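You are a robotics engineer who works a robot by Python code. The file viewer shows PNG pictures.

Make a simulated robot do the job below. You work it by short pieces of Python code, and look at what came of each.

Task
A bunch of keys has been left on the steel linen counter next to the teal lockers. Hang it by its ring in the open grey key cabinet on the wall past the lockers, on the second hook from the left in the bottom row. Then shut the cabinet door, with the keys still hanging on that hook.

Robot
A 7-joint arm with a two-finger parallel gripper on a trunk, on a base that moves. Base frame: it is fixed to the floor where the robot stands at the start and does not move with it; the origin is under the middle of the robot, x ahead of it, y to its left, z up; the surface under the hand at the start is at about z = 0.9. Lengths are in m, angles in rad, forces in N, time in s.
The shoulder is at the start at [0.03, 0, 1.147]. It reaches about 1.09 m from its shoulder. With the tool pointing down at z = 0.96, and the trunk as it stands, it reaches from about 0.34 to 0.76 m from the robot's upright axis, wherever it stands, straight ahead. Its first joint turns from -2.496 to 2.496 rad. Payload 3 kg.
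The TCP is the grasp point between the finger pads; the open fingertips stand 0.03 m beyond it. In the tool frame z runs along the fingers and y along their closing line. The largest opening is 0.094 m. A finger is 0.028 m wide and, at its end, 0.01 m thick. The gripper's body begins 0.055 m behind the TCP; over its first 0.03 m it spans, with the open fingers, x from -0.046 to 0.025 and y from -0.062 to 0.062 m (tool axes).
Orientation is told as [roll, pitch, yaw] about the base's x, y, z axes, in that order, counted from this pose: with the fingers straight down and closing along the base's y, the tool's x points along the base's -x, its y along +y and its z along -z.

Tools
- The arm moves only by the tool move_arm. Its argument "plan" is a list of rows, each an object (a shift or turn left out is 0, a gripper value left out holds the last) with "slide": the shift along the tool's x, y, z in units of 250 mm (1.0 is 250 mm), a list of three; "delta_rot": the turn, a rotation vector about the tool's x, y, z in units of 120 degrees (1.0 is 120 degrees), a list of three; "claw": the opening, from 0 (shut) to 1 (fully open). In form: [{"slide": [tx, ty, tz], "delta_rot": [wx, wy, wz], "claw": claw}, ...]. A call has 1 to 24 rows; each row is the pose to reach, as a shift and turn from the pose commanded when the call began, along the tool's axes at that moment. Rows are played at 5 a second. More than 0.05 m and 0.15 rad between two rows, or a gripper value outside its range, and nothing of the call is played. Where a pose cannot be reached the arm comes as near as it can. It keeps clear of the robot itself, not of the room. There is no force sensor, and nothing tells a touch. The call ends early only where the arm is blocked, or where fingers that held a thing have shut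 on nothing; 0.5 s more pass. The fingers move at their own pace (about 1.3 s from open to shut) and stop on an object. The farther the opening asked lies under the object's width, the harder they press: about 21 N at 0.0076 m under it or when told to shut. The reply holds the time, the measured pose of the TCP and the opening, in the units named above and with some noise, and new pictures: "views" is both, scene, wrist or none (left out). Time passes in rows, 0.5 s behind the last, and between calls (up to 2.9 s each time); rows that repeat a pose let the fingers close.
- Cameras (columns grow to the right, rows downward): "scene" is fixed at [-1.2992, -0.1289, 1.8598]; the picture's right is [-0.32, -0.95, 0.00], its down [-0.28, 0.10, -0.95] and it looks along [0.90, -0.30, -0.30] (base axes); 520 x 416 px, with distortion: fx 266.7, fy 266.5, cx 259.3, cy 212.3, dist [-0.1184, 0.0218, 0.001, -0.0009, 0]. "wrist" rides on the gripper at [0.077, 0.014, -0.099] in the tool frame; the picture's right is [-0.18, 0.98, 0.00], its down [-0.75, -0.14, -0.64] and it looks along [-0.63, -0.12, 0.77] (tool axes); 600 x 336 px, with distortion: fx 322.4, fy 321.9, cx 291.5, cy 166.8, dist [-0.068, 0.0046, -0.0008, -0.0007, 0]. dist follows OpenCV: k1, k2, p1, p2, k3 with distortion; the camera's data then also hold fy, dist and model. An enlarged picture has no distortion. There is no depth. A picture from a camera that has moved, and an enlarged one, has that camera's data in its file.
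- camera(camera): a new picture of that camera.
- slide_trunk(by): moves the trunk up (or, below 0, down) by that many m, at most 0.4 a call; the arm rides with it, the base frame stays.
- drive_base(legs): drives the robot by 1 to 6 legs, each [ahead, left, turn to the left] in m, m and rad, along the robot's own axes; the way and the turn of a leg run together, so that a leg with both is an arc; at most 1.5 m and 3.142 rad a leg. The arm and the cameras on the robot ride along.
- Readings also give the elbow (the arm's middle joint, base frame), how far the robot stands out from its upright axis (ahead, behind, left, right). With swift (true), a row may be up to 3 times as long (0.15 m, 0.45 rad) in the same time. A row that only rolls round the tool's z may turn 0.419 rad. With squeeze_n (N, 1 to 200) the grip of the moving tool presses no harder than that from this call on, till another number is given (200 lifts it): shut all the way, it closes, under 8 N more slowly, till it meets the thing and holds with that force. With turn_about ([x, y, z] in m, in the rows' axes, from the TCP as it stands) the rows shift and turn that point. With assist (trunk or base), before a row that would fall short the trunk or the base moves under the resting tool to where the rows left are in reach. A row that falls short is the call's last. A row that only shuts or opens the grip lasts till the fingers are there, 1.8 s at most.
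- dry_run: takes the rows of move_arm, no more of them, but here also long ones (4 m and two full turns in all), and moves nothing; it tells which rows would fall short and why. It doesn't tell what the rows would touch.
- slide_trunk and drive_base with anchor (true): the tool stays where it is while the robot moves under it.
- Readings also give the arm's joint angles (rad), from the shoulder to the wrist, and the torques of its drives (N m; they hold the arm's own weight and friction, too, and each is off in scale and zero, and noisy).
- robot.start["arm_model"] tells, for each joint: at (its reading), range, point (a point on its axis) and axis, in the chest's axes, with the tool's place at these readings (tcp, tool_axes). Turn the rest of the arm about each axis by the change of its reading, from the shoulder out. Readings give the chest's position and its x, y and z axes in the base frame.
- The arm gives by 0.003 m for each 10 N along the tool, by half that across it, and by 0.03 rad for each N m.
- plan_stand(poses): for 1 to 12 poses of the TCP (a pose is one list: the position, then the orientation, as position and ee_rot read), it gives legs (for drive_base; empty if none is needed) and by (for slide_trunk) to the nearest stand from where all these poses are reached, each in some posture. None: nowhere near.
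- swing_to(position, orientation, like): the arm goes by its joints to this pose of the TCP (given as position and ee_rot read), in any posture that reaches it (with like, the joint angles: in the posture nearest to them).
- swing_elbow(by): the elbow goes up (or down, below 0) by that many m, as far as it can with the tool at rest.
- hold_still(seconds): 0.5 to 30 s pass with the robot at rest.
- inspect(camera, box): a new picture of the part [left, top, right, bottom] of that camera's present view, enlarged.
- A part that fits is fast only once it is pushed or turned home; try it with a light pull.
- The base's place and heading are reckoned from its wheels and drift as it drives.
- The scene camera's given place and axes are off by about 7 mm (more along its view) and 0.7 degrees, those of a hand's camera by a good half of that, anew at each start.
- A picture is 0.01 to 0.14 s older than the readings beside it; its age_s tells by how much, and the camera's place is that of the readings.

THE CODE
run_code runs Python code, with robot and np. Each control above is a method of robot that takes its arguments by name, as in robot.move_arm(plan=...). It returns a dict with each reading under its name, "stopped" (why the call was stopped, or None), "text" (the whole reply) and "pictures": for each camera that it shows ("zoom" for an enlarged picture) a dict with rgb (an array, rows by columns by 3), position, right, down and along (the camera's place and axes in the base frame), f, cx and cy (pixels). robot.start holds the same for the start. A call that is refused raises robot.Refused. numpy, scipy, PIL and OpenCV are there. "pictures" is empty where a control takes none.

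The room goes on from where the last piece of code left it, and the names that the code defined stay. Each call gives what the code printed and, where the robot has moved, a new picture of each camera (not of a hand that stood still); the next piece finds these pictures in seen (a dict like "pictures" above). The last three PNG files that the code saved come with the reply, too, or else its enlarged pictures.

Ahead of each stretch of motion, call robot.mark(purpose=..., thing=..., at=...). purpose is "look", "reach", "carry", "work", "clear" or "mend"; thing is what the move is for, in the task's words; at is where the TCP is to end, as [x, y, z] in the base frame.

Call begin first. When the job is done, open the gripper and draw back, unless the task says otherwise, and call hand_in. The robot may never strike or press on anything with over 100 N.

Request:
begin()

```text
The code runs in /workdir/runs/start0.
time: 0.0
position: [0.2963, 0.4859, 1.1656]
ee_rot: [0.0, 0.002, 0.0]
gripper_width: 0.0939
joint angles: [-0.979, 0.232, -0.086, 0.351, 0.154, 0.344, 1.011]
joint torques: [-0.03, -15.98, 2.47, -2.98, 0.17, -0.03, -0.06]
elbow: [0.2007, 0.3305, 1.545]
trunk travel left (down, up): [-0.238, 0.152]
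robot x, y, heading: [-0.0021, 0.0014, -0.002]
stands out: [0.36, 0.266, 0.553, 0.235]
chest position: [0.0019, 0.0035, 1.2313]
chest axes: [[1.0, 0.0, -0.0014], [0.0, 1.0, -0.0037], [0.0014, 0.0037, 1.0]]
at 0 s; pictures: scene, wrist
```

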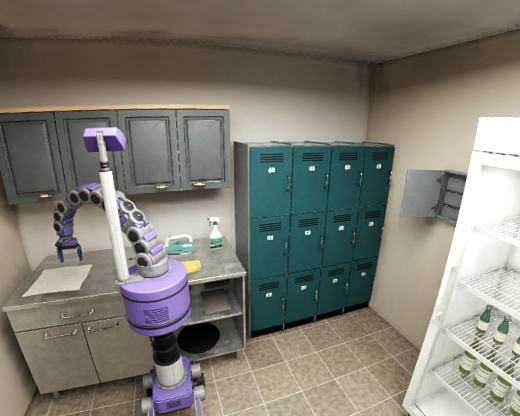

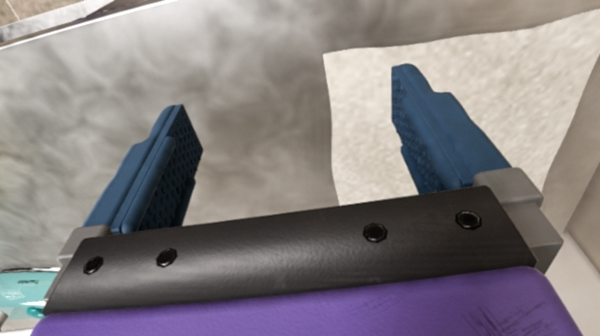

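```python
print({k:v for k,v in robot.start.items() if k not in('pictures',)})
from PIL import Image
import cv2
def zoom(cam,box,name):
    r=robot.inspect(camera=cam,box=box)
    p=r['pictures']['zoom']
    Image.fromarray(p['rgb']).save(name+'.png')
    print({k:v for k,v in p.items() if k!='rgb'},p['rgb'].shape)
    return p
z1=zoom('scene',[0,200,260,330],'z1')
z2=zoom('scene',[390,155,480,235],'z2')
z3=zoom('scene',[150,215,250,290],'z3')
print({k:v for k,v in robot.start['pictures']['scene'].items() if k!='rgb'})
print({k:v for k,v in robot.start['pictures']['wrist'].items() if k!='rgb'})
```

```text
{'stopped': None, 'text': 'time: 0.0\nposition: [0.2963, 0.4859, 1.1656]\nee_rot: [0.0, 0.002, 0.0]\ngripper_width: 0.0939\njoint angles: [-0.979, 0.232, -0.086, 0.351, 0.154, 0.344, 1.011]\njoint torques: [-0.03, -15.98, 2.47, -2.98, 0.17, -0.03, -0.06]\nelbow: [0.2007, 0.3305, 1.545]\ntrunk travel left (down, up): [-0.238, 0.152]\nrobot x, y, heading: [-0.0021, 0.0014, -0.002]\nstands out: [0.36, 0.266, 0.553, 0.235]\nchest position: [0.0019, 0.0035, 1.2313]\nchest axes: [[1.0, 0.0, -0.0014], [0.0, 1.0, -0.0037], [0.0014, 0.0037, 1.0]]', 'time': 0.0, 'position': [0.2963, 0.4859, 1.1656], 'ee_rot': [0.0, 0.002, 0.0], 'gripper_width': 0.0939, 'joint angles': [-0.979, 0.232, -0.086, 0.351, 0.154, 0.344, 1.011], 'joint torques': [-0.03, -15.98, 2.47, -2.98, 0.17, -0.03, -0.06], 'elbow': [0.2007, 0.3305, 1.545], 'trunk travel left (down, up)': [-0.238, 0.152], 'robot x, y, heading': [-0.0021, 0.0014, -0.002], 'stands out': [0.36, 0.266, 0.553, 0.235], 'chest position': [0.0019, 0.0035, 1.2313], 'chest axes': [[1.0, 0.0, -0.0014], [0.0, 1.0, -0.0037], [0.0014, 0.0037, 1.0]], 'arm_model': {'at': [-0.97965, 0.23283, -0.08587, 0.35151, 0.15429, 0.344, 1.01072], 'range': [[-2.46091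, 2.46091], [-0.41888, 0.64577], [-0.62832, 0.62832], [-0.29671, 0.64577], [-2.86234, 2.86234], [-0.68068, 0.68068], [-3.00197, 3.00197]], 'point': [[0.0284, -0.0042, -0.0841], [0.054, 0.0335, 0.1283], [0.0978, 0.1091, 0.2329], [0.1978, 0.3248, 0.3166], [0.2289, 0.3746, 0.282], [0.2921, 0.4761, 0.1347], [0.2922, 0.4765, 0.0747]], 'axis': [[0.0014, 0.0037, -1.0], [-2.491, 1.6718, 0.0028], [0.8551, 1.2763, -1.2806], [-3.5168, 1.833, -0.5215], [0.4563, 0.731, -0.5074], [-2.543, 1.5916, 0.0063], [0.0017, 0.0067, -1.0]], 'slides': [False, False, False, False, False, False, False], 'tcp': [0.2924, 0.4774, -0.0603], 'tool_axes': [[-1.0, -0.0008, -0.0017], [-0.0008, 1.0, 0.0067], [0.0017, 0.0067, -1.0]]}}
{'position': array([-1.2992, -0.1289,  1.8598]), 'right': array([-0.3187, -0.9479,  0.    ]), 'down': array([-0.2849,  0.0958, -0.9538]), 'along': array([ 0.904 , -0.3039, -0.3006]), 'f': 467.5, 'cx': 518.5, 'cy': 103.3, 'age_s': 0.095} (417, 520, 3)
{'position': array([-1.2992, -0.1289,  1.8598]), 'right': array([-0.3187, -0.9479,  0.    ]), 'down': array([-0.2849,  0.0958, -0.9538]), 'along': array([ 0.904 , -0.3039, -0.3006]), 'f': 1266.6, 'cx': -636.6, 'cy': 300.3, 'age_s': 0.095} (417, 520, 3)
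{'position': array([-1.2992, -0.1289,  1.8598]), 'right': array([-0.3187, -0.9479,  0.    ]), 'down': array([-0.2849,  0.0958, -0.9538]), 'along': array([ 0.904 , -0.3039, -0.3006]), 'f': 1344.4, 'cx': 566.8, 'cy': -0.0, 'age_s': 0.095} (417, 520, 3)
{'position': array([-1.2992, -0.1289,  1.8598]), 'right': array([-0.3187, -0.9479,  0.    ]), 'down': array([-0.2849,  0.0958, -0.9538]), 'along': array([ 0.904 , -0.3039, -0.3006]), 'f': 266.7, 'cx': 259.3, 'cy': 212.3, 'fy': 266.5, 'dist': array([-0.1184,  0.0218,  0.001 , -0.0009,  0.    ]), 'model': 'radial', 'age_s': 0.095}
{'position': array([0.2191, 0.5017, 1.2632]), 'right': array([ 1.835e-01,  9.830e-01, -2.000e-04]), 'down': array([ 0.754 , -0.1406,  0.6417]), 'along': array([ 0.6308, -0.1179, -0.767 ]), 'f': 322.4, 'cx': 291.5, 'cy': 166.8, 'fy': 321.9, 'dist': array([-0.068 ,  0.0046, -0.0008, -0.0007,  0.    ]), 'model': 'radial', 'age_s': 0.025}
at 0 s; pictures: z1.png, z2.png, z3.png
```

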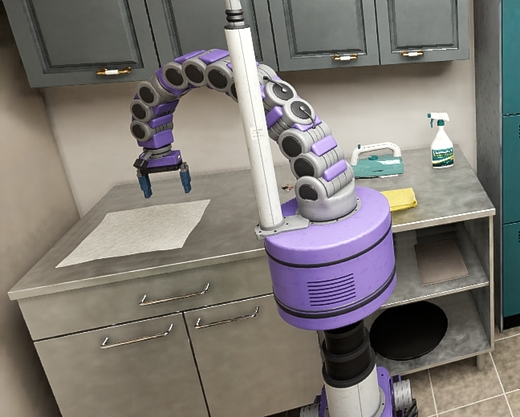

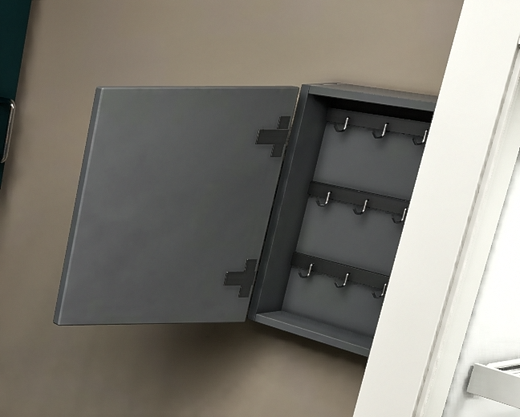

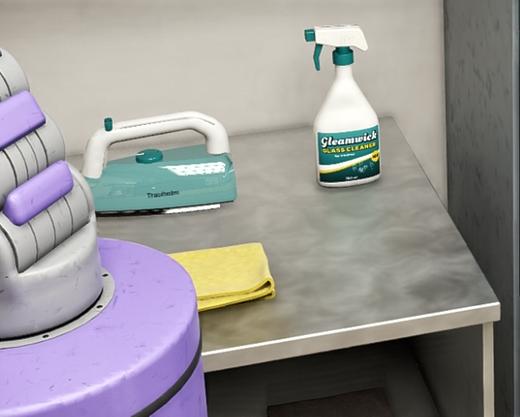

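```python
z4=zoom('scene',[110,240,160,280],'z4')
z5=zoom('scene',[330,200,520,416],'z5')
z6=zoom('scene',[110,300,260,416],'z6')
```

```text
{'position': array([-1.2992, -0.1289,  1.8598]), 'right': array([-0.3187, -0.9479,  0.    ]), 'down': array([-0.2849,  0.0958, -0.9538]), 'along': array([ 0.904 , -0.3039, -0.3006]), 'f': 2521.0, 'cx': 1474.6, 'cy': -258.7, 'age_s': 0.095} (417, 520, 3)
{'position': array([-1.2992, -0.1289,  1.8598]), 'right': array([-0.3187, -0.9479,  0.    ]), 'down': array([-0.2849,  0.0958, -0.9538]), 'along': array([ 0.904 , -0.3039, -0.3006]), 'f': 437.0, 'cx': -0.7, 'cy': 23.3, 'age_s': 0.095} (417, 520, 3)
{'position': array([-1.2992, -0.1289,  1.8598]), 'right': array([-0.3187, -0.9479,  0.    ]), 'down': array([-0.2849,  0.0958, -0.9538]), 'along': array([ 0.904 , -0.3039, -0.3006]), 'f': 807.8, 'cx': 509.8, 'cy': -269.2, 'age_s': 0.095} (417, 520, 3)
at 0 s; pictures: z4.png, z5.png, z6.png
```

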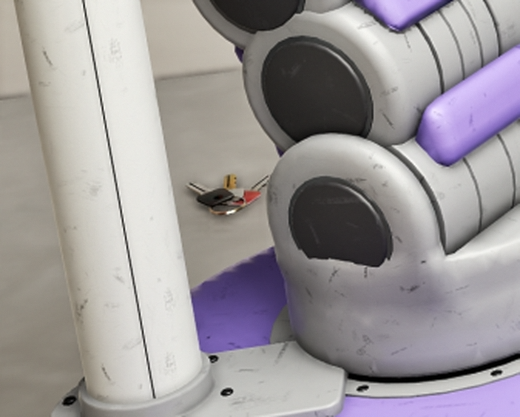

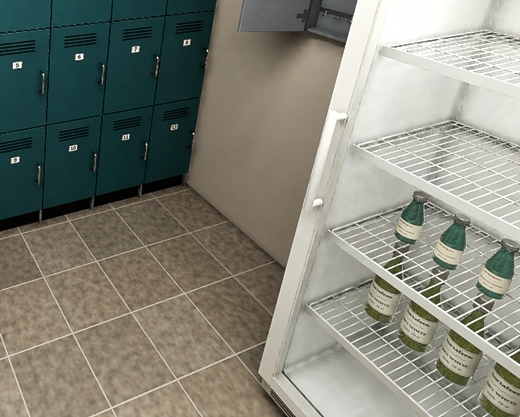

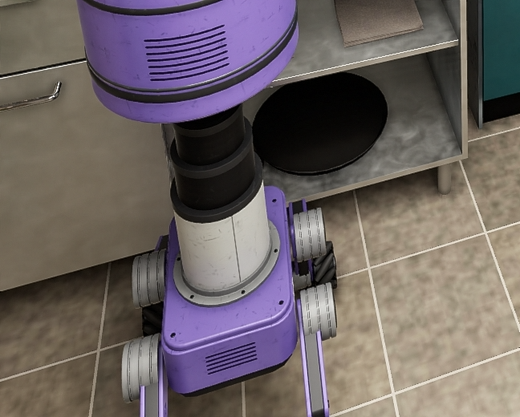

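```python
def ray(p,u,v):
    f=p['f'];fy=p.get('fy',f)
    if 'dist' in p:
        K=np.array([[f,0,p['cx']],[0,fy,p['cy']],[0,0,1.]])
        x,y=cv2.undistortPointsIter(np.array([[[u,v]]],float),K,np.array(p['dist'],float),None,None,(3,100,1e-9))[0,0]
    else:
        x=(u-p['cx'])/f;y=(v-p['cy'])/fy
    d=np.array(p['along'])+x*np.array(p['right'])+y*np.array(p['down'])
    return np.array(p['position'],float),d/np.linalg.norm(d)
def hit(p,u,v,val,ax=2):
    o,d=ray(p,u,v);return o+d*(val-o[ax])/d[ax]
def proj(p,X):
    d=np.array(X,float)-p['position']
    z=d@p['along'];x=d@p['right']/z;y=d@p['down']/z
    if 'dist' in p:
        k1,k2,p1,p2,k3=p['dist'];r2=x*x+y*y;s=1+k1*r2+k2*r2*r2+k3*r2**3
        x,y=x*s+2*p1*x*y+p2*(r2+2*x*x),y*s+p1*(r2+2*y*y)+2*p2*x*y
    return np.array([p['cx']+p['f']*x,p['cy']+p.get('fy',p['f'])*y]).T
def tri(obs):
    A=np.zeros((3,3));b=np.zeros(3);rs=[]
    for p,u,v in obs:
        o,d=ray(p,u,v);M=np.eye(3)-np.outer(d,d);A+=M;b+=M@o;rs.append((o,M))
    X=np.linalg.solve(A,b)
    return X,[float(np.linalg.norm(M@(X-o))) for o,M in rs]
np.set_printoptions(precision=4,suppress=True)
S0=robot.start['pictures']['scene']
print('keys',hit(z4,226,200,0.9),hit(z4,225,213,0.9),hit(z4,188,184,0.9),hit(z4,268,178,0.9),hit(z4,231,177,0.9))
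print('counter',[hit(z1,*q,0.9) for q in [(8,293),(494,209),(464,144),(113,185),(260,248)]])
print('cloth',[hit(z1,*q,0.9) for q in [(55,266),(181,246),(210,200),(107,212),(417,203),(412,188),(402,175),(360,177),(443,167)]])
print('floor',[hit(S0,*q,0) for q in [(251,338),(368,307),(420,350),(403,405),(239,358)]])
print('floor z5',[hit(z5,*q,0) for q in [(185,183),(285,267),(262,382),(295,416),(0,231),(40,222)]])
z7=zoom('scene',[122,250,142,266],'z7')
```

```text
keys [0.7453 0.2416 0.9   ] [0.7217 0.2395 0.9   ] [0.7853 0.2744 0.9   ] [0.776  0.2139 0.9   ] [0.7876 0.2428 0.9   ]
counter [array([0.287, 0.946, 0.9  ]), array([ 0.2928, -0.5613,  0.9   ]), array([ 0.9934, -0.5919,  0.9   ]), array([1.0231, 0.97  , 0.9   ]), array([0.2989, 0.2736, 0.9   ])]
cloth [array([0.4015, 0.8866, 0.9   ]), array([0.3992, 0.5356, 0.9   ]), array([0.7353, 0.5293, 0.9   ]), array([0.7555, 0.8867, 0.9   ]), array([ 0.4384, -0.2768,  0.9   ]), array([ 0.5761, -0.272 ,  0.9   ]), array([ 0.7191, -0.2427,  0.9   ]), array([ 0.7592, -0.0596,  0.9   ]), array([ 0.7442, -0.436 ,  0.9   ])]
floor [array([ 0.5952, -0.6841,  0.    ]), array([ 0.5975, -2.0394, -0.    ]), array([-0.1   , -2.0691,  0.    ]), array([-0.4476, -1.5176,  0.    ]), array([ 0.3991, -0.5164, -0.    ])]
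floor z5 [array([ 0.6044, -2.0532,  0.    ]), array([-0.1001, -2.0729, -0.    ]), array([-0.4778, -1.4936,  0.    ]), array([-0.6047, -1.5092,  0.    ]), array([ 0.5955, -0.77  ,  0.    ]), array([ 0.5872, -1.0119,  0.    ])]
{'position': array([-1.2992, -0.1289,  1.8598]), 'right': array([-0.3187, -0.9479,  0.    ]), 'down': array([-0.2849,  0.0958, -0.9538]), 'along': array([ 0.904 , -0.3039, -0.3006]), 'f': 3492.1, 'cx': 1977.8, 'cy': -408.4, 'age_s': 0.095} (417, 520, 3)
at 0 s; pictures: z7.png
```

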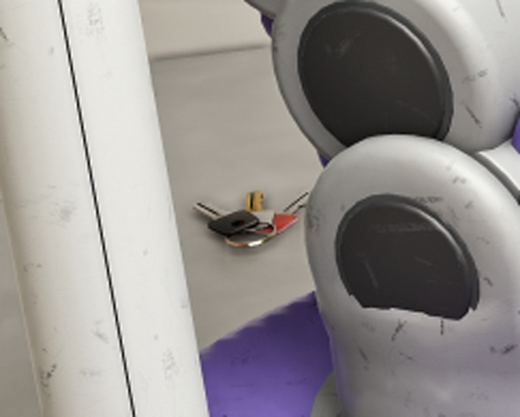

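```python
from scipy.spatial.transform import Rotation as Rot
for xx in (0.6,0.68,0.75): print('wallcab',hit(z1,470,57,xx,0),hit(z1,30,87,xx,0))
for yy in (-1.98,-2.05):
    print('cab',yy,[hit(z2,*q,yy,1) for q in [(305,86),(250,319),(343,127),(381,133),(307,272),(343,282),(381,292)]])
R0=np.array([[-1,0,0],[0,1,0],[0,0,-1.]])
def e2R(e): return Rot.from_euler('xyz',e).as_matrix()@R0
def R2e(R): return Rot.from_matrix(R@R0.T).as_euler('xyz')
AM=robot.start['arm_model']
def fk(q,chest=None,axes=None):
    pts=[np.array(p) for p in AM['point']]+[np.array(AM['tcp'])]
    ax=[np.array(a) for a in AM['axis']]
    R=np.array(AM['tool_axes']).T
    for i in range(7):
        Ri=Rot.from_rotvec(ax[i]*(q[i]-AM['at'][i])).as_matrix()
        for j in range(i+1,8): pts[j]=pts[i]+Ri@(pts[j]-pts[i])
        for j in range(i+1,7): ax[j]=Ri@ax[j]
        R=Ri@R
    pts=np.array(pts)
    if chest is not None:
        C=np.array(axes).T; pts=pts@C.T+chest; R=C@R
    return pts,R
st=robot.start
print(fk(st['joint angles'],np.array(st['chest position']),st['chest axes']))
def row(p0,Ra,p,R,claw=None):
    d={'slide':(Ra.T@(np.array(p)-p0)/0.25).tolist(),'delta_rot':(Rot.from_matrix(Ra.T@R).as_rotvec()/np.radians(120)).tolist()}
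    if claw is not None: d['claw']=float(claw)
    return d
p0=np.array(st['position']);Ra=e2R(st['ee_rot'])
r=robot.dry_run(plan=[row(p0,Ra,[0.70,0.24,1.03],R0),row(p0,Ra,[0.73,0.24,0.98],R0),row(p0,Ra,[0.73,0.24,0.93],R0)])
print(r)
print(robot.plan_stand(poses=[[0.70,0.24,1.03,0,0,0],[0.74,0.24,0.98,0,0,0],[0.74,0.24,0.93,0,0,0]]))
```

```text
wallcab [ 0.6    -0.552   1.4542] [0.6    0.9117 1.4526]
wallcab [ 0.68   -0.5698  1.4371] [0.68   0.9556 1.4355]
wallcab [ 0.75   -0.5854  1.4222] [0.75   0.9939 1.4205]
cab -1.98 [array([-0.0072, -1.98  ,  1.6083]), array([-0.0025, -1.98  ,  1.2568]), array([-0.0715, -1.98  ,  1.56  ]), array([-0.1221, -1.98  ,  1.56  ]), array([-0.0686, -1.98  ,  1.349 ]), array([-0.1197, -1.98  ,  1.3485]), array([-0.1709, -1.98  ,  1.3487])]
cab -2.05 [array([ 0.0417, -2.05  ,  1.5988]), array([ 0.0466, -2.05  ,  1.234 ]), array([-0.025 , -2.05  ,  1.5486]), array([-0.0775, -2.05  ,  1.5486]), array([-0.022 , -2.05  ,  1.3297]), array([-0.0751, -2.05  ,  1.3292]), array([-0.1282, -2.05  ,  1.3294])]
(array([[ 0.0302, -0.001 ,  1.1472],
       [ 0.0561,  0.0375,  1.3594],
       [ 0.1   ,  0.1132,  1.4639],
       [ 0.2   ,  0.329 ,  1.5472],
       [ 0.2312,  0.3788,  1.5127],
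       [ 0.2946,  0.4803,  1.3654],
       [ 0.2948,  0.4807,  1.3054],
       [ 0.2951,  0.4816,  1.1704]]), array([[-1.    , -0.0005,  0.003 ],
       [-0.0005,  1.    ,  0.0066],
       [-0.003 ,  0.0066, -1.    ]]))
{'stopped': None, 'text': "would fall short: row 2, 3 (row 2: the arm can't take that pose from this posture; short by 0.011 m and 0.0 rad; no clear posture reaches the last pose from here; it does with the base 0.1 m ahead and 0.0 to the left; it does with the tool turned by [0.262, 0.0, 0.0] rad about the base axes; with assist the robot looks for a place from which the rows are in reach)", 'would fall short': "row 2, 3 (row 2: the arm can't take that pose from this posture; short by 0.011 m and 0.0 rad; no clear posture reaches the last pose from here; it does with the base 0.1 m ahead and 0.0 to the left; it does with the tool turned by [0.262, 0.0, 0.0] rad about the base axes; with assist the robot looks for a place from which the rows are in reach)", 'pictures': {}}
{'stopped': None, 'text': 'legs: [[0.0, 0.15, 0.0]]\nby: 0.0', 'legs': [[0.0, 0.15, 0.0]], 'by': 0.0, 'pictures': {}}
at 0 s; pictures: scene, wrist
```

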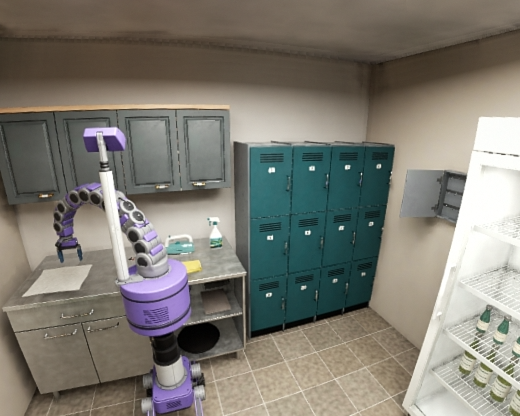

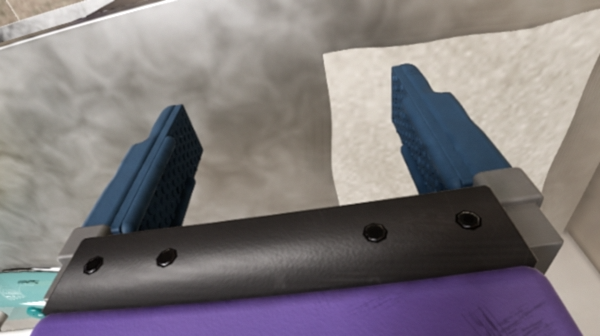

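```python
W0=robot.start['pictures']['wrist']
print(tri([(W0,323,53),(z1,181,246)]))
print([hit(W0,*q,0.9) for q in [(323,53),(0,50),(150,5),(20,268),(590,12)]])
from scipy.optimize import least_squares
lo,hi=np.array(AM['range']).T
def ik(p,R,chest,axes,q0):
    def f(q):
        pts,Rq=fk(q,chest,axes)
        return np.r_[pts[-1]-p,0.3*Rot.from_matrix(R.T@Rq).as_rotvec(),0.002*(q-q0)]
    s=least_squares(f,np.clip(q0,lo+1e-6,hi-1e-6),bounds=(lo,hi))
    return s.x,np.linalg.norm(s.fun[:6])
q0=np.array(st['joint angles'])
for by in (0.15,0.24):
  for P in ([0.45,0.4,1.1],[0.62,0.26,1.05],[0.70,0.24,1.0],[0.73,0.24,0.97],[0.73,0.24,0.93]):
    q,e=ik(np.array(P),R0,np.array([0,by,1.2313]),np.eye(3),np.array([-0.2,0.3,0,0.3,0,0.3,0.2]))
    print(by,P,q,round(e,4));print(fk(q,np.array([0,by,1.2313]),np.eye(3))[0][2:7].round(3).tolist())
z8=zoom('scene',[130,350,220,416],'z8')
z9=zoom('scene',[0,95,240,215],'z9')
```

```text
(array([0.3451, 0.5128, 0.9312]), [0.0015104663338026503, 0.0015104663338024375])
[array([0.3577, 0.5124, 0.9   ]), array([0.2766, 0.1388, 0.9   ]), array([0.2712, 0.34  , 0.9   ]), array([ 0.6919, -0.1837,  0.9   ]), array([0.3583, 0.8136, 0.9   ])]
0.15 [0.45, 0.4, 1.1] [-0.4639  0.2563 -0.0835  0.4164  0.1804  0.2371  0.4429] 0.0
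[[0.152, 0.213, 1.458], [0.35, 0.353, 1.525], [0.391, 0.372, 1.473], [0.45, 0.4, 1.295], [0.45, 0.4, 1.235]]
0.15 [0.62, 0.26, 1.05] [-0.1858  0.356   0.0034  0.2492 -0.0076  0.3595  0.1834] 0.0
[[0.19, 0.181, 1.425], [0.438, 0.226, 1.42], [0.497, 0.237, 1.387], [0.62, 0.26, 1.245], [0.62, 0.26, 1.185]]
0.15 [0.7, 0.24, 1.0] [-0.1085  0.4952 -0.016   0.0202 -0.0008  0.5144  0.1404] 0.019
[[0.208, 0.17, 1.371], [0.434, 0.202, 1.264], [0.502, 0.212, 1.264], [0.678, 0.237, 1.199], [0.68, 0.237, 1.139]]
0.15 [0.73, 0.24, 0.97] [-0.1021  0.5075 -0.0161  0.0202 -0.002   0.4844  0.1344] 0.0504
[[0.209, 0.169, 1.366], [0.431, 0.2, 1.251], [0.498, 0.209, 1.248], [0.672, 0.232, 1.177], [0.678, 0.233, 1.117]]
0.15 [0.73, 0.24, 0.93] [-0.1014  0.5267 -0.0161  0.0202 -0.0038  0.4598  0.1341] 0.0613
[[0.209, 0.169, 1.358], [0.424, 0.199, 1.23], [0.491, 0.208, 1.224], [0.661, 0.231, 1.142], [0.667, 0.231, 1.083]]
0.24 [0.45, 0.4, 1.1] [-0.3326  0.2444 -0.035   0.4614  0.0915  0.1887  0.3021] 0.0
[[0.156, 0.285, 1.461], [0.378, 0.377, 1.538], [0.412, 0.388, 1.481], [0.45, 0.4, 1.295], [0.45, 0.4, 1.235]]
0.24 [0.62, 0.26, 1.05] [-0.0814  0.3478  0.046   0.2667 -0.0582  0.3439  0.0319] 0.0
[[0.191, 0.254, 1.428], [0.443, 0.254, 1.428], [0.502, 0.256, 1.393], [0.62, 0.26, 1.245], [0.62, 0.26, 1.185]]
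0.24 [0.7, 0.24, 1.0] [ 0.0245  0.4957 -0.0159  0.0203 -0.0011  0.5169  0.0073] 0.0136
[[0.21, 0.236, 1.371], [0.438, 0.238, 1.263], [0.506, 0.239, 1.263], [0.684, 0.24, 1.198], [0.686, 0.24, 1.138]]
0.24 [0.73, 0.24, 0.97] [ 0.0253  0.5079 -0.0161  0.0202 -0.0022  0.4868  0.0069] 0.0451
[[0.211, 0.236, 1.366], [0.434, 0.238, 1.25], [0.502, 0.238, 1.248], [0.678, 0.24, 1.176], [0.683, 0.24, 1.116]]
0.24 [0.73, 0.24, 0.93] [ 0.026   0.5273 -0.0161  0.0202 -0.0041  0.4619  0.0067] 0.0561
[[0.211, 0.236, 1.358], [0.427, 0.238, 1.229], [0.495, 0.238, 1.223], [0.666, 0.24, 1.141], [0.672, 0.24, 1.081]]
{'position': array([-1.2992, -0.1289,  1.8598]), 'right': array([-0.3187, -0.9479,  0.    ]), 'down': array([-0.2849,  0.0958, -0.9538]), 'along': array([ 0.904 , -0.3039, -0.3006]), 'f': 1354.3, 'cx': 724.5, 'cy': -723.6, 'age_s': 0.095} (417, 520, 3)
{'position': array([-1.2992, -0.1289,  1.8598]), 'right': array([-0.3187, -0.9479,  0.    ]), 'down': array([-0.2849,  0.0958, -0.9538]), 'along': array([ 0.904 , -0.3039, -0.3006]), 'f': 499.9, 'cx': 556.1, 'cy': 332.4, 'age_s': 0.095} (417, 520, 3)
at 0 s; pictures: z8.png, z9.png
```

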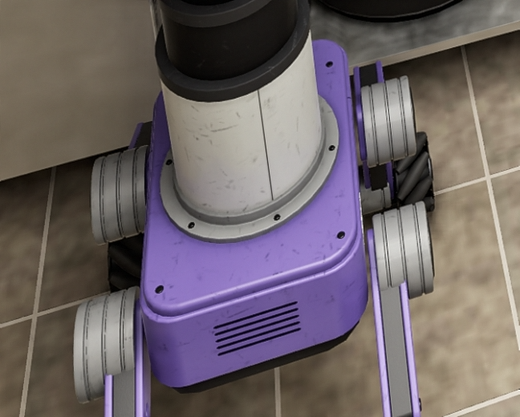

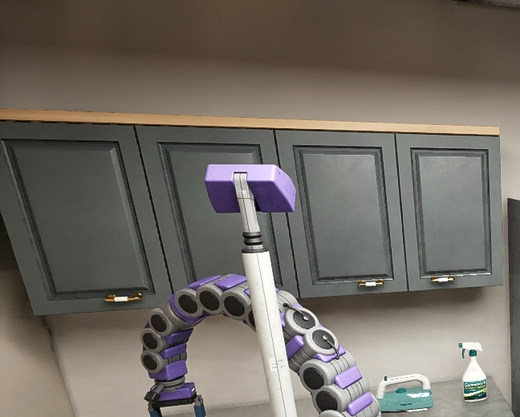

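```python
from scipy.spatial.transform import Slerp
last={}
def show(r):
    global last
    last=r
    print(r['text'] if r.get('stopped') else {k:r[k] for k in ('time','position','ee_rot','gripper_width','joint angles','joint torques','robot x, y, heading','chest position')})
def pose(r=None):
    r=r or last
    return np.array(r['position'],float),e2R(r['ee_rot'])
def path(p0,Ra,wps,ds=0.04,dr=0.13,c0=None):
    # wps: list of (p,R,claw)
    rows=[];pp,Rp,cp=p0,Ra,c0
    for p,R,c in wps:
        p=np.array(p,float)
        ang=Rot.from_matrix(Rp.T@R).magnitude()
        n=max(1,int(np.ceil(max(np.linalg.norm(p-pp)/ds,ang/dr))))
        sl=Slerp([0,1],Rot.from_matrix([Rp,R]))
        for i in range(1,n+1):
            t=i/n
            cc=c if (c is None or cp is None) else cp+(c-cp)*t
            rows.append(row(p0,Ra,pp+(p-pp)*t,sl(t).as_matrix(),cc))
        pp,Rp=p,R
        if c is not None: cp=c
    return rows
robot.mark(purpose='reach',thing='bunch of keys',at=[0.62,0.24,1.06])
r=robot.drive_base(legs=[[0,0.21,0]]);show(r);print(r['text'])
za=zoom('scene',[110,240,160,280],'za')
```

```text
{'time': 2.3, 'position': [0.2987, 0.6951, 1.164], 'ee_rot': [-0.003, 0.0, -0.004], 'gripper_width': 0.0939, 'joint angles': [-0.979, 0.234, -0.087, 0.349, 0.154, 0.346, 1.012], 'joint torques': [0.01, -16.16, 2.59, -2.96, 0.14, 0.06, -0.06], 'robot x, y, heading': [0.001, 0.2074, -0.001], 'chest position': [0.0016, 0.215, 1.2296]}
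time: 2.3
position: [0.2987, 0.6951, 1.164]
ee_rot: [-0.003, 0.0, -0.004]
gripper_width: 0.0939
joint angles: [-0.979, 0.234, -0.087, 0.349, 0.154, 0.346, 1.012]
joint torques: [0.01, -16.16, 2.59, -2.96, 0.14, 0.06, -0.06]
elbow: [0.1997, 0.539, 1.5457]
trunk travel left (down, up): [-0.238, 0.152]
robot x, y, heading: [0.001, 0.2074, -0.001]
stands out: [0.361, 0.272, 0.555, 0.257]
chest position: [0.0016, 0.215, 1.2296]
chest axes: [[1.0, -0.0049, -0.0014], [0.0049, 1.0, -0.004], [0.0014, 0.004, 1.0]]
{'position': array([-1.2992, -0.1289,  1.8598]), 'right': array([-0.3187, -0.9479,  0.    ]), 'down': array([-0.2849,  0.0958, -0.9538]), 'along': array([ 0.904 , -0.3039, -0.3006]), 'f': 2521.0, 'cx': 1474.6, 'cy': -258.7, 'age_s': 0.085} (417, 520, 3)
at 2 s; pictures: scene, wrist, za.png
```

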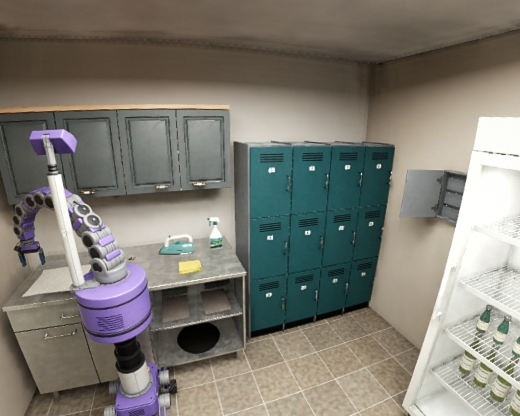

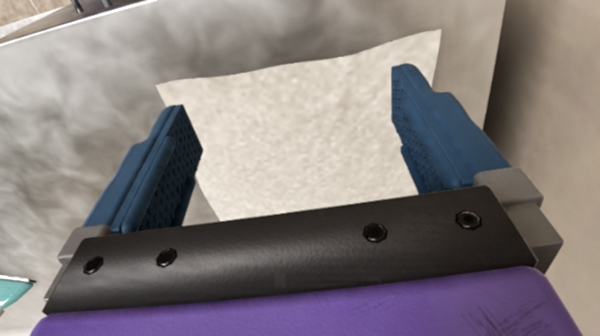

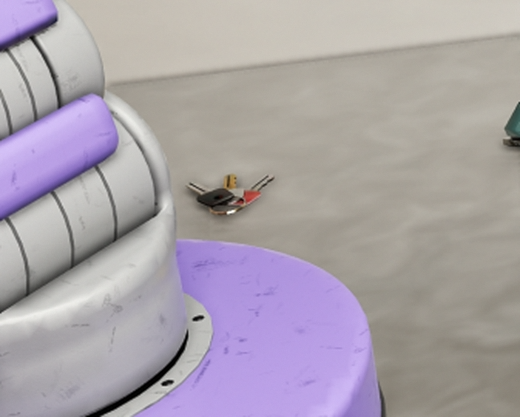

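```python
W1=seen['wrist']
print(tri([(W0,323,53),(W1,156,85)]))
p0,Ra=pose()
rows=path(p0,Ra,[([0.50,0.48,1.13],R0,0.9),([0.635,0.24,1.05],R0,0.7)],c0=1.0,ds=0.045)
print(len(rows),robot.dry_run(plan=rows)['text'])
robot.mark(purpose='reach',thing='bunch of keys',at=[0.635,0.24,1.05])
r=robot.move_arm(plan=rows,views='wrist');show(r)
W2=r['pictures']['wrist']
```

```text
(array([0.3605, 0.5124, 0.8984]), [0.0020243560069082983, 0.002024356006908152])
14 every row is in reach
{'time': 6.1, 'position': [0.6346, 0.239, 1.0519], 'ee_rot': [0.001, -0.002, -0.002], 'gripper_width': 0.0657, 'joint angles': [-0.304, 0.337, 0.216, 0.286, -0.272, 0.319, 0.086], 'joint torques': [-0.27, -17.12, -0.87, -2.42, 0.21, -0.14, -0.02], 'robot x, y, heading': [0.0007, 0.2078, -0.004], 'chest position': [0.0032, 0.2092, 1.2306]}
at 6 s; pictures: scene, wrist
```

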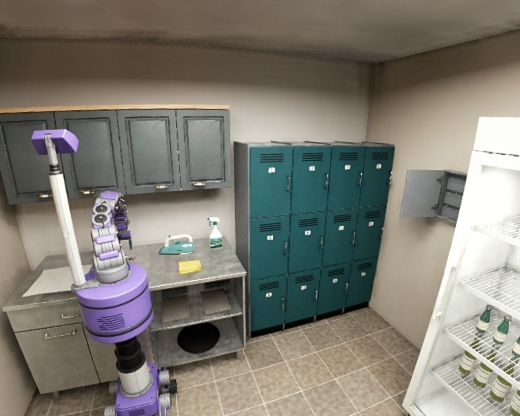

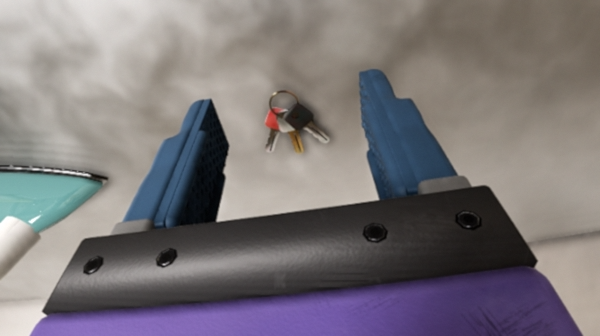

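```python
K1=zoom('wrist',[235,82,365,158],'k1')
F1a=zoom('wrist',[140,85,270,235],'f1a')
F1b=zoom('wrist',[330,55,470,205],'f1b')
P1=pose()
```

```text
{'position': array([0.5591, 0.2533, 1.1504]), 'right': array([0.1858, 0.9826, 0.0006]), 'down': array([ 0.7529, -0.1428,  0.6424]), 'along': array([ 0.6313, -0.1188, -0.7664]), 'f': 1394.0, 'cx': 262.6, 'cy': 370.0, 'age_s': 0.025} (332, 600, 3)
{'position': array([0.5591, 0.2533, 1.1504]), 'right': array([0.1858, 0.9826, 0.0006]), 'down': array([ 0.7529, -0.1428,  0.6424]), 'along': array([ 0.6313, -0.1188, -0.7664]), 'f': 699.1, 'cx': 490.5, 'cy': 180.8, 'age_s': 0.025} (332, 600, 3)
{'position': array([0.5591, 0.2533, 1.1504]), 'right': array([0.1858, 0.9826, 0.0006]), 'down': array([ 0.7529, -0.1428,  0.6424]), 'along': array([ 0.6313, -0.1188, -0.7664]), 'f': 692.1, 'cx': 60.9, 'cy': 247.5, 'age_s': 0.025} (332, 600, 3)
at 6 s; pictures: k1.png, f1a.png, f1b.png
```

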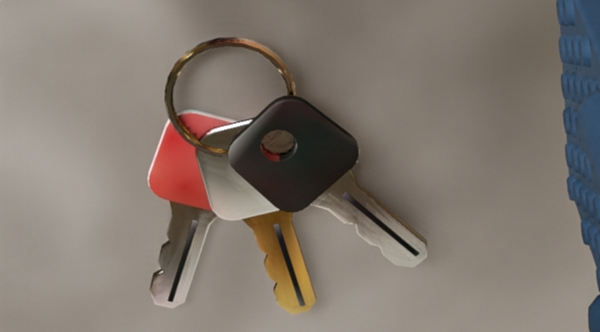

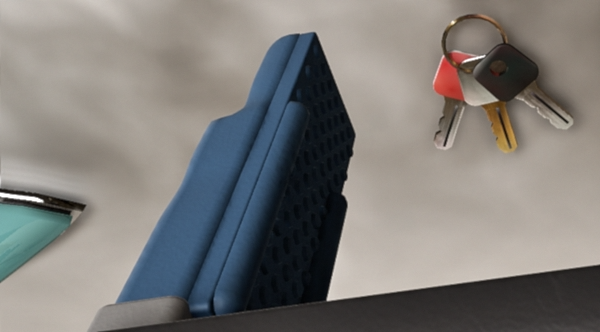

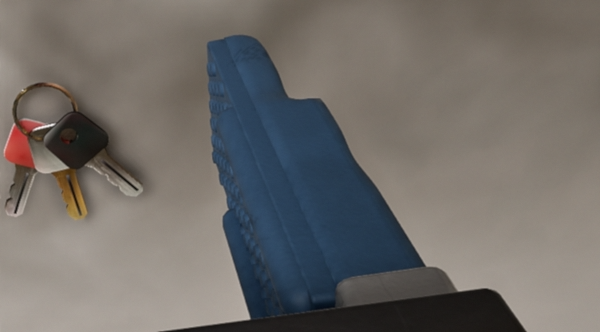

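```python
K2=zoom('wrist',[255,85,325,135],'k2')
def topview(p,c,z,half=0.06,res=8000,name=None):
    n=int(2*half*res)
    jj,ii=np.meshgrid(np.arange(n),np.arange(n))
    X=np.stack([c[0]-half+ii/res,c[1]-half+jj/res,np.full(ii.shape,z)],-1).reshape(-1,3)
    uv=proj(p,X).reshape(n,n,2).astype(np.float32)
    im=cv2.remap(np.ascontiguousarray(p['rgb']),uv[...,0],uv[...,1],cv2.INTER_CUBIC)
    for k in range(int(np.ceil((c[0]-half)*100)),int((c[0]+half)*100)+1):
        i=int((k/100-c[0]+half)*res);cv2.line(im,(0,i),(12,i),(0,255,0),1);cv2.putText(im,'%.2f'%(k/100),(14,i+4),0,0.4,(0,255,0))
    for k in range(int(np.ceil((c[1]-half)*100)),int((c[1]+half)*100)+1):
        j=int((k/100-c[1]+half)*res);cv2.line(im,(j,0),(j,12),(0,255,0),1);cv2.putText(im,'%.2f'%(k/100),(j-14,24),0,0.4,(0,255,0))
    if name: Image.fromarray(im).save(name+'.png')
    return im
c=hit(K1,230,95,0.903);print(c)
topview(K1,c+[0.025,0,0],0.903,half=0.05,name='tv')
def big(p,box,s,name):
    im=Image.fromarray(p['rgb']).crop(box);im=im.resize((im.width*s,im.height*s),Image.BICUBIC);im.save(name+'.png')
big(z7,(180,170,320,270),6,'z7b')
```

```text
{'position': array([0.5591, 0.2533, 1.1504]), 'right': array([0.1858, 0.9826, 0.0006]), 'down': array([ 0.7529, -0.1428,  0.6424]), 'along': array([ 0.6313, -0.1188, -0.7664]), 'f': 2119.9, 'cx': 309.8, 'cy': 541.1, 'age_s': 0.025} (332, 600, 3)
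[0.6916 0.2218 0.903 ]
at 6 s; pictures: k2.png, tv.png, z7b.png
```

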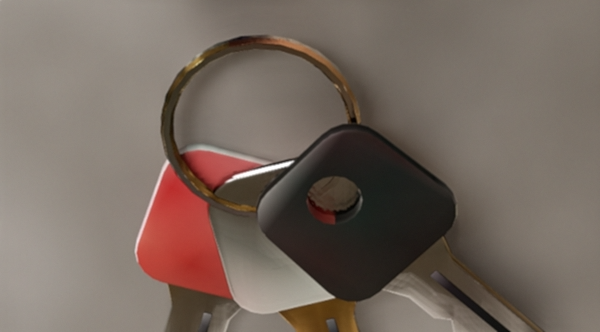

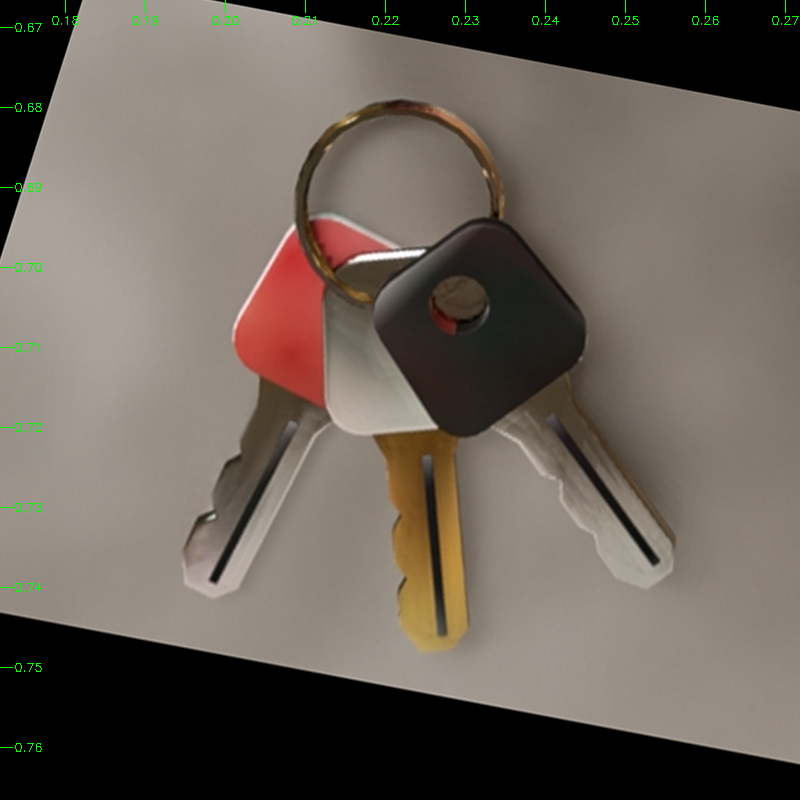

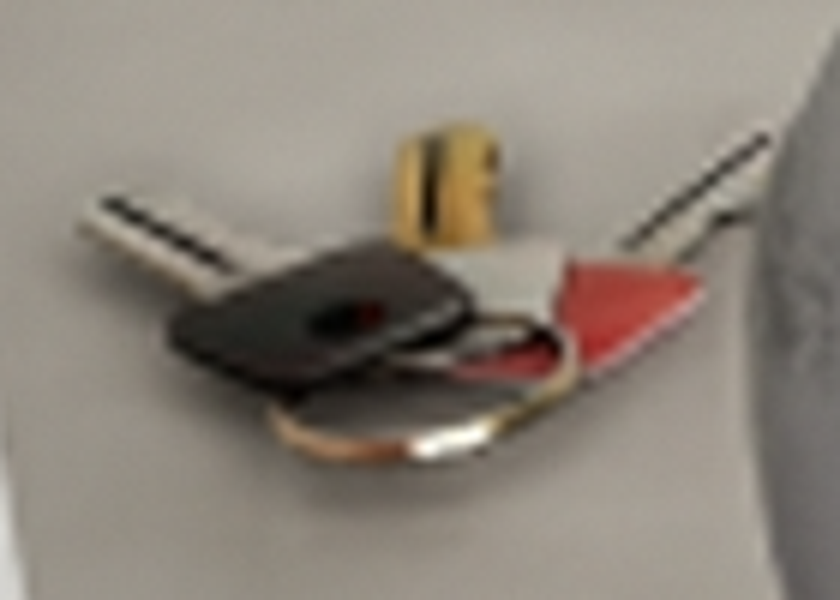

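```python
def intool(p,P):
    q=dict(p);pos,R=P
    q['position']=R.T@(p['position']-pos)
    for k in('right','down','along'): q[k]=R.T@p[k]
    return q
A=intool(F1a,P1);B=intool(F1b,P1)
print({k:A[k] for k in('position','right','down','along')})
for z in (0.026,0.03,0.034):
    print(z,hit(A,315,32,z),hit(A,355,135,z),hit(B,208,42,z),hit(B,250,36,z))
Wt=intool(W2,P1)
for z in (0.026,0.03,0.034):
    print(z,hit(Wt,182,104,z),hit(Wt,202,150,z),hit(Wt,391,67,z),'|',hit(Wt,211,98,z),hit(Wt,229,144,z),hit(Wt,359,72,z))
# bunch: scene z7b vs K1
def s7(u,v): return (z7,180+(u+.5)/6-.5,170+(v+.5)/6-.5)
pairs={'redgroove':((171,300),(770,135)),'yelgroove':((303,305),(435,135)),'blkgroove':((417,253),(103,203)),'hole':((278,145),(345,318)),'redcorner':((148,180),(705,282)),'blkcorner':((358,150),(167,330)),'blktop':((290,97),(268,385)),'ringtop':((222,41),(405,448))}
Z7=dict(z7)
# align the scene camera so that the red groove end is at z=.901
X=hit(K1,171,300,0.901);uv=proj(z7,X);_,u,v=s7(770,135);Z7['cx']+=u-uv[0];Z7['cy']+=v-uv[1]
for k,(a,b) in pairs.items(): print(k,tri([(K1,*a),(Z7,*s7(*b)[1:])]))
zh=zoom('scene',[436,190,462,225],'zh')
big(zh,(150,100,400,300),4,'zhb')
```

```text
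{'position': array([ 0.0753,  0.0142, -0.0986]), 'right': array([-0.1838,  0.983 ,  0.0008]), 'down': array([-0.7545, -0.1407, -0.641 ]), 'along': array([-0.63  , -0.1183,  0.7675])}
0.026 [ 0.017 -0.032  0.026] [-0.0086 -0.0319  0.026 ] [0.0174 0.0315 0.026 ] [0.0172 0.0392 0.026 ]
0.03 [ 0.0151 -0.0335  0.03  ] [-0.0113 -0.0334  0.03  ] [0.0156 0.032  0.03  ] [0.0153 0.04   0.03  ]
0.034 [ 0.0132 -0.0349  0.034 ] [-0.014  -0.0348  0.034 ] [0.0137 0.0326 0.034 ] [0.0134 0.0408 0.034 ]
0.026 [ 0.017  -0.0454  0.026 ] [-0.0086 -0.0457  0.026 ] [0.0174 0.0443 0.026 ] | [ 0.0173 -0.0319  0.026 ] [-0.0076 -0.0316  0.026 ] [0.0175 0.0313 0.026 ]
0.03 [ 0.0151 -0.0473  0.03  ] [-0.0113 -0.0476  0.03  ] [0.0155 0.0452 0.03  ] | [ 0.0154 -0.0334  0.03  ] [-0.0102 -0.0331  0.03  ] [0.0156 0.0319 0.03  ]
0.034 [ 0.0132 -0.0492  0.034 ] [-0.014  -0.0495  0.034 ] [0.0137 0.0462 0.034 ] | [ 0.0136 -0.0348  0.034 ] [-0.0129 -0.0346  0.034 ] [0.0138 0.0324 0.034 ]
redgroove (array([0.7406, 0.1984, 0.9009]), [0.00011479753604739064, 0.00011479753604749192])
yelgroove (array([0.7451, 0.2278, 0.9038]), [0.00046735041197312445, 0.0004673504119731225])
blkgroove (array([0.7335, 0.2547, 0.907 ]), [0.0008555915234577119, 0.0008555915234577894])
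hole (array([0.7023, 0.2302, 0.9063]), [0.0007581721668124305, 0.0007581721668123952])
redcorner (array([0.7087, 0.2009, 0.9016]), [5.509597513090258e-05, 5.5095975130787505e-05])
blkcorner (array([0.707 , 0.246 , 0.9054]), [0.0009585659824346683, 0.0009585659824347317])
blktop (array([0.6923, 0.2351, 0.9056]), [0.0014755382801425545, 0.0014755382801425905])
ringtop (array([0.6798, 0.2231, 0.9028]), [0.0005283109058439189, 0.0005283109058439969])
{'position': array([-1.2992, -0.1289,  1.8598]), 'right': array([-0.3187, -0.9479,  0.    ]), 'down': array([-0.2849,  0.0958, -0.9538]), 'along': array([ 0.904 , -0.3039, -0.3006]), 'f': 2947.9, 'cx': -1982.0, 'cy': 267.6, 'age_s': 0.062} (417, 520, 3)
at 6 s; pictures: zh.png, zhb.png
```

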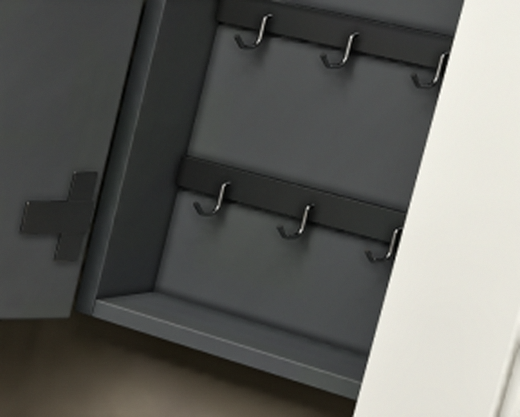

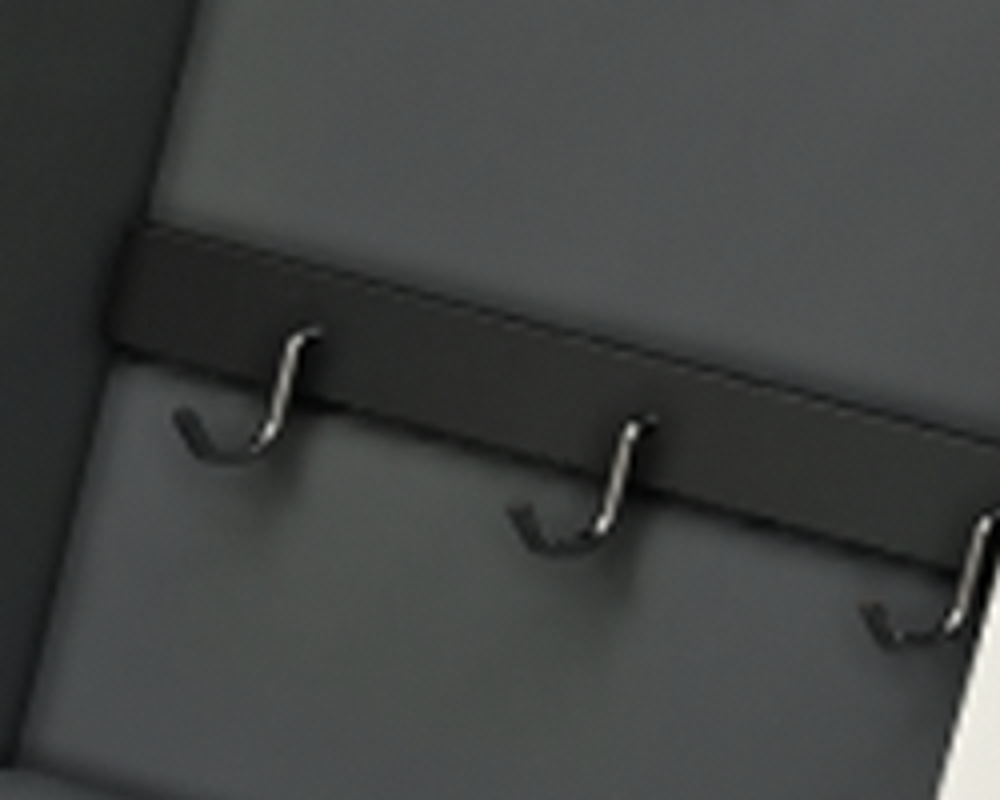

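```python
p0,Ra=pose()
Rg=e2R([0,0,0.07])
rows=path(p0,R0,[([0.672,0.229,1.005],e2R([0,0,0.035]),0.68),([0.696,0.2225,0.96],Rg,0.66)],c0=0.7,ds=0.03)
print(len(rows),robot.dry_run(plan=rows)['text'])
robot.mark(purpose='reach',thing='bunch of keys',at=[0.70,0.2225,0.931])
r=robot.move_arm(plan=rows,views='wrist');show(r)
W3=r['pictures']['wrist'];P3=pose()
uv=proj(W3,[0.712,0.223,0.903]);print(uv)
K3=zoom('wrist',[int(uv[0]-110),max(0,int(uv[1]-65)),int(uv[0]+110),int(uv[1]+60)],'k3')
```

```text
5 every row is in reach
{'time': 8.2, 'position': [0.6945, 0.2229, 0.9574], 'ee_rot': [0.002, 0.002, 0.072], 'gripper_width': 0.0627, 'joint angles': [-0.365, 0.471, 0.246, 0.154, -0.082, 0.365, -0.162], 'joint torques': [0.21, -18.16, 0.06, -3.29, 0.07, -0.05, -0.07], 'robot x, y, heading': [0.0007, 0.2078, -0.004], 'chest position': [0.0036, 0.2093, 1.2307]}
[294.3836 121.5834]
{'position': array([0.6169, 0.2321, 1.0569]), 'right': array([0.1128, 0.9936, 0.0005]), 'down': array([ 0.763 , -0.0869,  0.6405]), 'along': array([ 0.6365, -0.0719, -0.7679]), 'f': 841.6, 'cx': 292.9, 'cy': 294.3, 'age_s': 0.022} (332, 600, 3)
at 8 s; pictures: scene, wrist, k3.png
```

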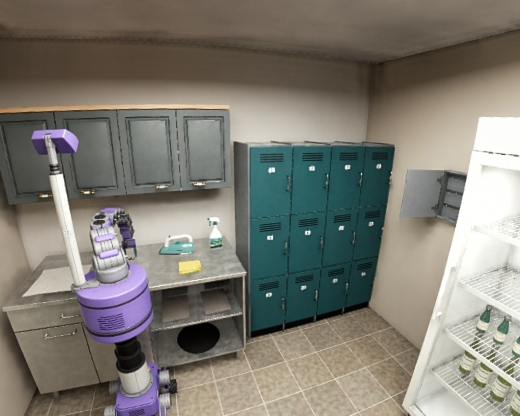

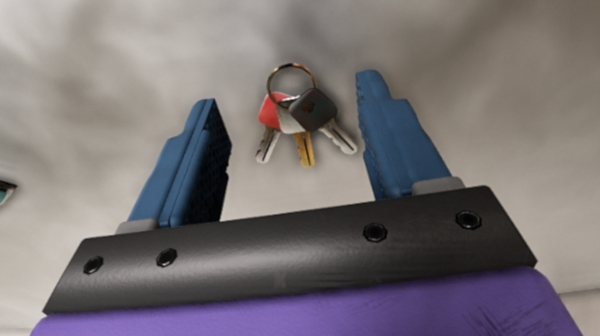

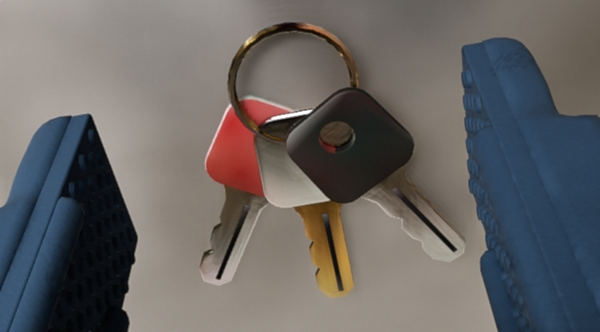

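```python
prs={'redg0':((195,222),(250,206)),'redg1':((171,300),(218,279)),'yelg0':((276,225),(325,214)),'yelg1':((303,305),(341,290)),'blkg0':((345,194),(393,189)),'blkg1':((417,253),(455,250)),'hole':((278,145),(336,136)),'ringtop':((222,41),(292,26))}
for k,(a,b) in prs.items(): print(k,tri([(K1,*a),(K3,*b)]))
from scipy.optimize import minimize
c=np.array([0.715,0.224])
def tvg(p,z): return cv2.cvtColor(topview(p,c,z,half=0.04,res=6000),cv2.COLOR_RGB2GRAY).astype(np.float32)
for z in (0.89,0.895,0.90,0.905,0.91):
    a=tvg(K1,z);b=tvg(K3,z)
    m=np.zeros(a.shape,np.uint8);cv2.circle(m,(240,240),205,255,-1)
    cc,M=cv2.findTransformECC(a,b,np.eye(2,3,dtype=np.float32),cv2.MOTION_AFFINE,(3,200,1e-7),m,5)
    print(z,round(cc,3),M[:,:2].ravel(),(M@[240,240,1]-240)/6)
topview(K3,c,0.903,half=0.05,name='tv');
```

```text
redg0 (array([0.6859, 0.2179, 0.9538]), [0.0008354748251382935, 0.0008354748251383159])
redg1 (array([0.7403, 0.1992, 0.9006]), [0.0010747741111351876, 0.0010747741111351845])
yelg0 (array([0.709 , 0.2278, 0.9239]), [0.0007935507236112659, 0.0007935507236113449])
yelg1 (array([0.7388, 0.2288, 0.9111]), [0.0010067672976561619, 0.0010067672976562172])
blkg0 (array([0.7095, 0.2416, 0.9163]), [0.0006009776070727969, 0.0006009776070732551])
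blkg1 (array([0.7279, 0.2541, 0.9141]), [0.0006985080981284981, 0.0006985080981283527])
hole (array([0.6899, 0.2315, 0.9275]), [0.00029988093286868067, 0.0002998809328684398])
ringtop (array([0.6709, 0.2254, 0.9223]), [0.0005696097485062282, 0.0005696097485061615])
0.89 0.978 [1.0215 0.0005 0.0011 1.0145] [ 3.1258 -1.4651]
0.895 0.978 [1.0103 0.0005 0.0001 1.0032] [ 2.7036 -1.3613]
0.9 0.979 [ 0.9986  0.0005 -0.0008  0.9916] [ 2.296  -1.3237]
0.905 0.976 [ 0.9865  0.0008 -0.0007  0.9793] [ 1.9059 -1.3586]
0.91 0.793 [ 0.9735  0.0012 -0.0003  0.9663] [ 1.523 -1.479]
at 8 s; pictures: tv.png
```

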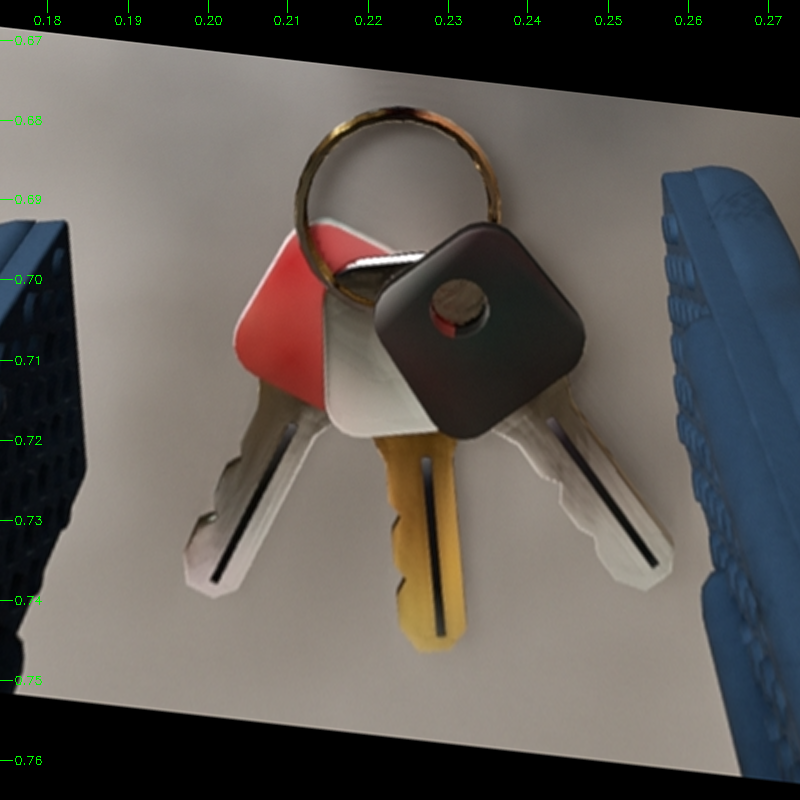

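```python
def rel(d,R,n=1,claw=None,rot=None,**kw):
    rows=[]
    for i in range(1,n+1):
        t=i/n
        Rt=R if rot is None else Rot.from_rotvec(np.array(rot)*t).as_matrix()@R
        rows.append(row(np.zeros(3),R,np.array(d)*t,Rt,claw))
    r=robot.move_arm(plan=rows,**kw);show(r);return r
robot.mark(purpose='reach',thing='bunch of keys',at=[0.7025,0.2255,0.93])
Z=np.zeros(3)
rows=[row(Z,Rg,d,Rg) for d in ([0.005,0.0012,-0.012],[0.0078,0.0019,-0.022],[0.0078,0.0019,-0.026],[0.0078,0.0019,-0.028])]
r=robot.move_arm(plan=rows,views='wrist');show(r)
W4=r['pictures']['wrist'];P4=pose()
K4=zoom('wrist',[180,45,420,185],'k4')
for z in (0.895,0.90,0.905):
    a=tvg(K1,z);b=tvg(K4,z)
    m=np.zeros(a.shape,np.uint8);cv2.ellipse(m,(240,240),(150,215),0,0,360,255,-1)
    cc,M=cv2.findTransformECC(a,b,np.eye(2,3,dtype=np.float32),cv2.MOTION_AFFINE,(3,200,1e-7),m,5)
    print(z,round(cc,3),M[:,:2].ravel(),(M@[240,240,1]-240)/6)
topview(K4,c,0.901,half=0.05,name='tv');
```

```text
{'time': 9.4, 'position': [0.704, 0.2255, 0.9301], 'ee_rot': [0.0, 0.002, 0.072], 'gripper_width': 0.0627, 'joint angles': [-0.356, 0.504, 0.23, 0.126, -0.028, 0.374, -0.171], 'joint torques': [-0.19, -19.11, 0.94, -3.51, 0.0, -0.15, 0.0], 'robot x, y, heading': [0.0007, 0.2078, -0.004], 'chest position': [0.0037, 0.2095, 1.2307]}
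{'position': array([0.6271, 0.2341, 1.03  ]), 'right': array([0.1122, 0.9937, 0.0014]), 'down': array([ 0.763 , -0.087 ,  0.6406]), 'along': array([ 0.6366, -0.0708, -0.7679]), 'f': 748.5, 'cx': 279.1, 'cy': 289.0, 'age_s': 0.02} (332, 600, 3)
0.895 0.948 [ 1.0119 -0.0003  0.0033  1.0085] [1.5972 0.154 ]
0.9 0.841 [0.922  0.0261 0.0098 0.8881] [ 0.725  -1.5112]
0.905 0.853 [ 0.8951  0.0263 -0.03    0.8618] [ 0.3816 -2.3229]
at 9 s; pictures: scene, wrist, k4.png, tv.png
```

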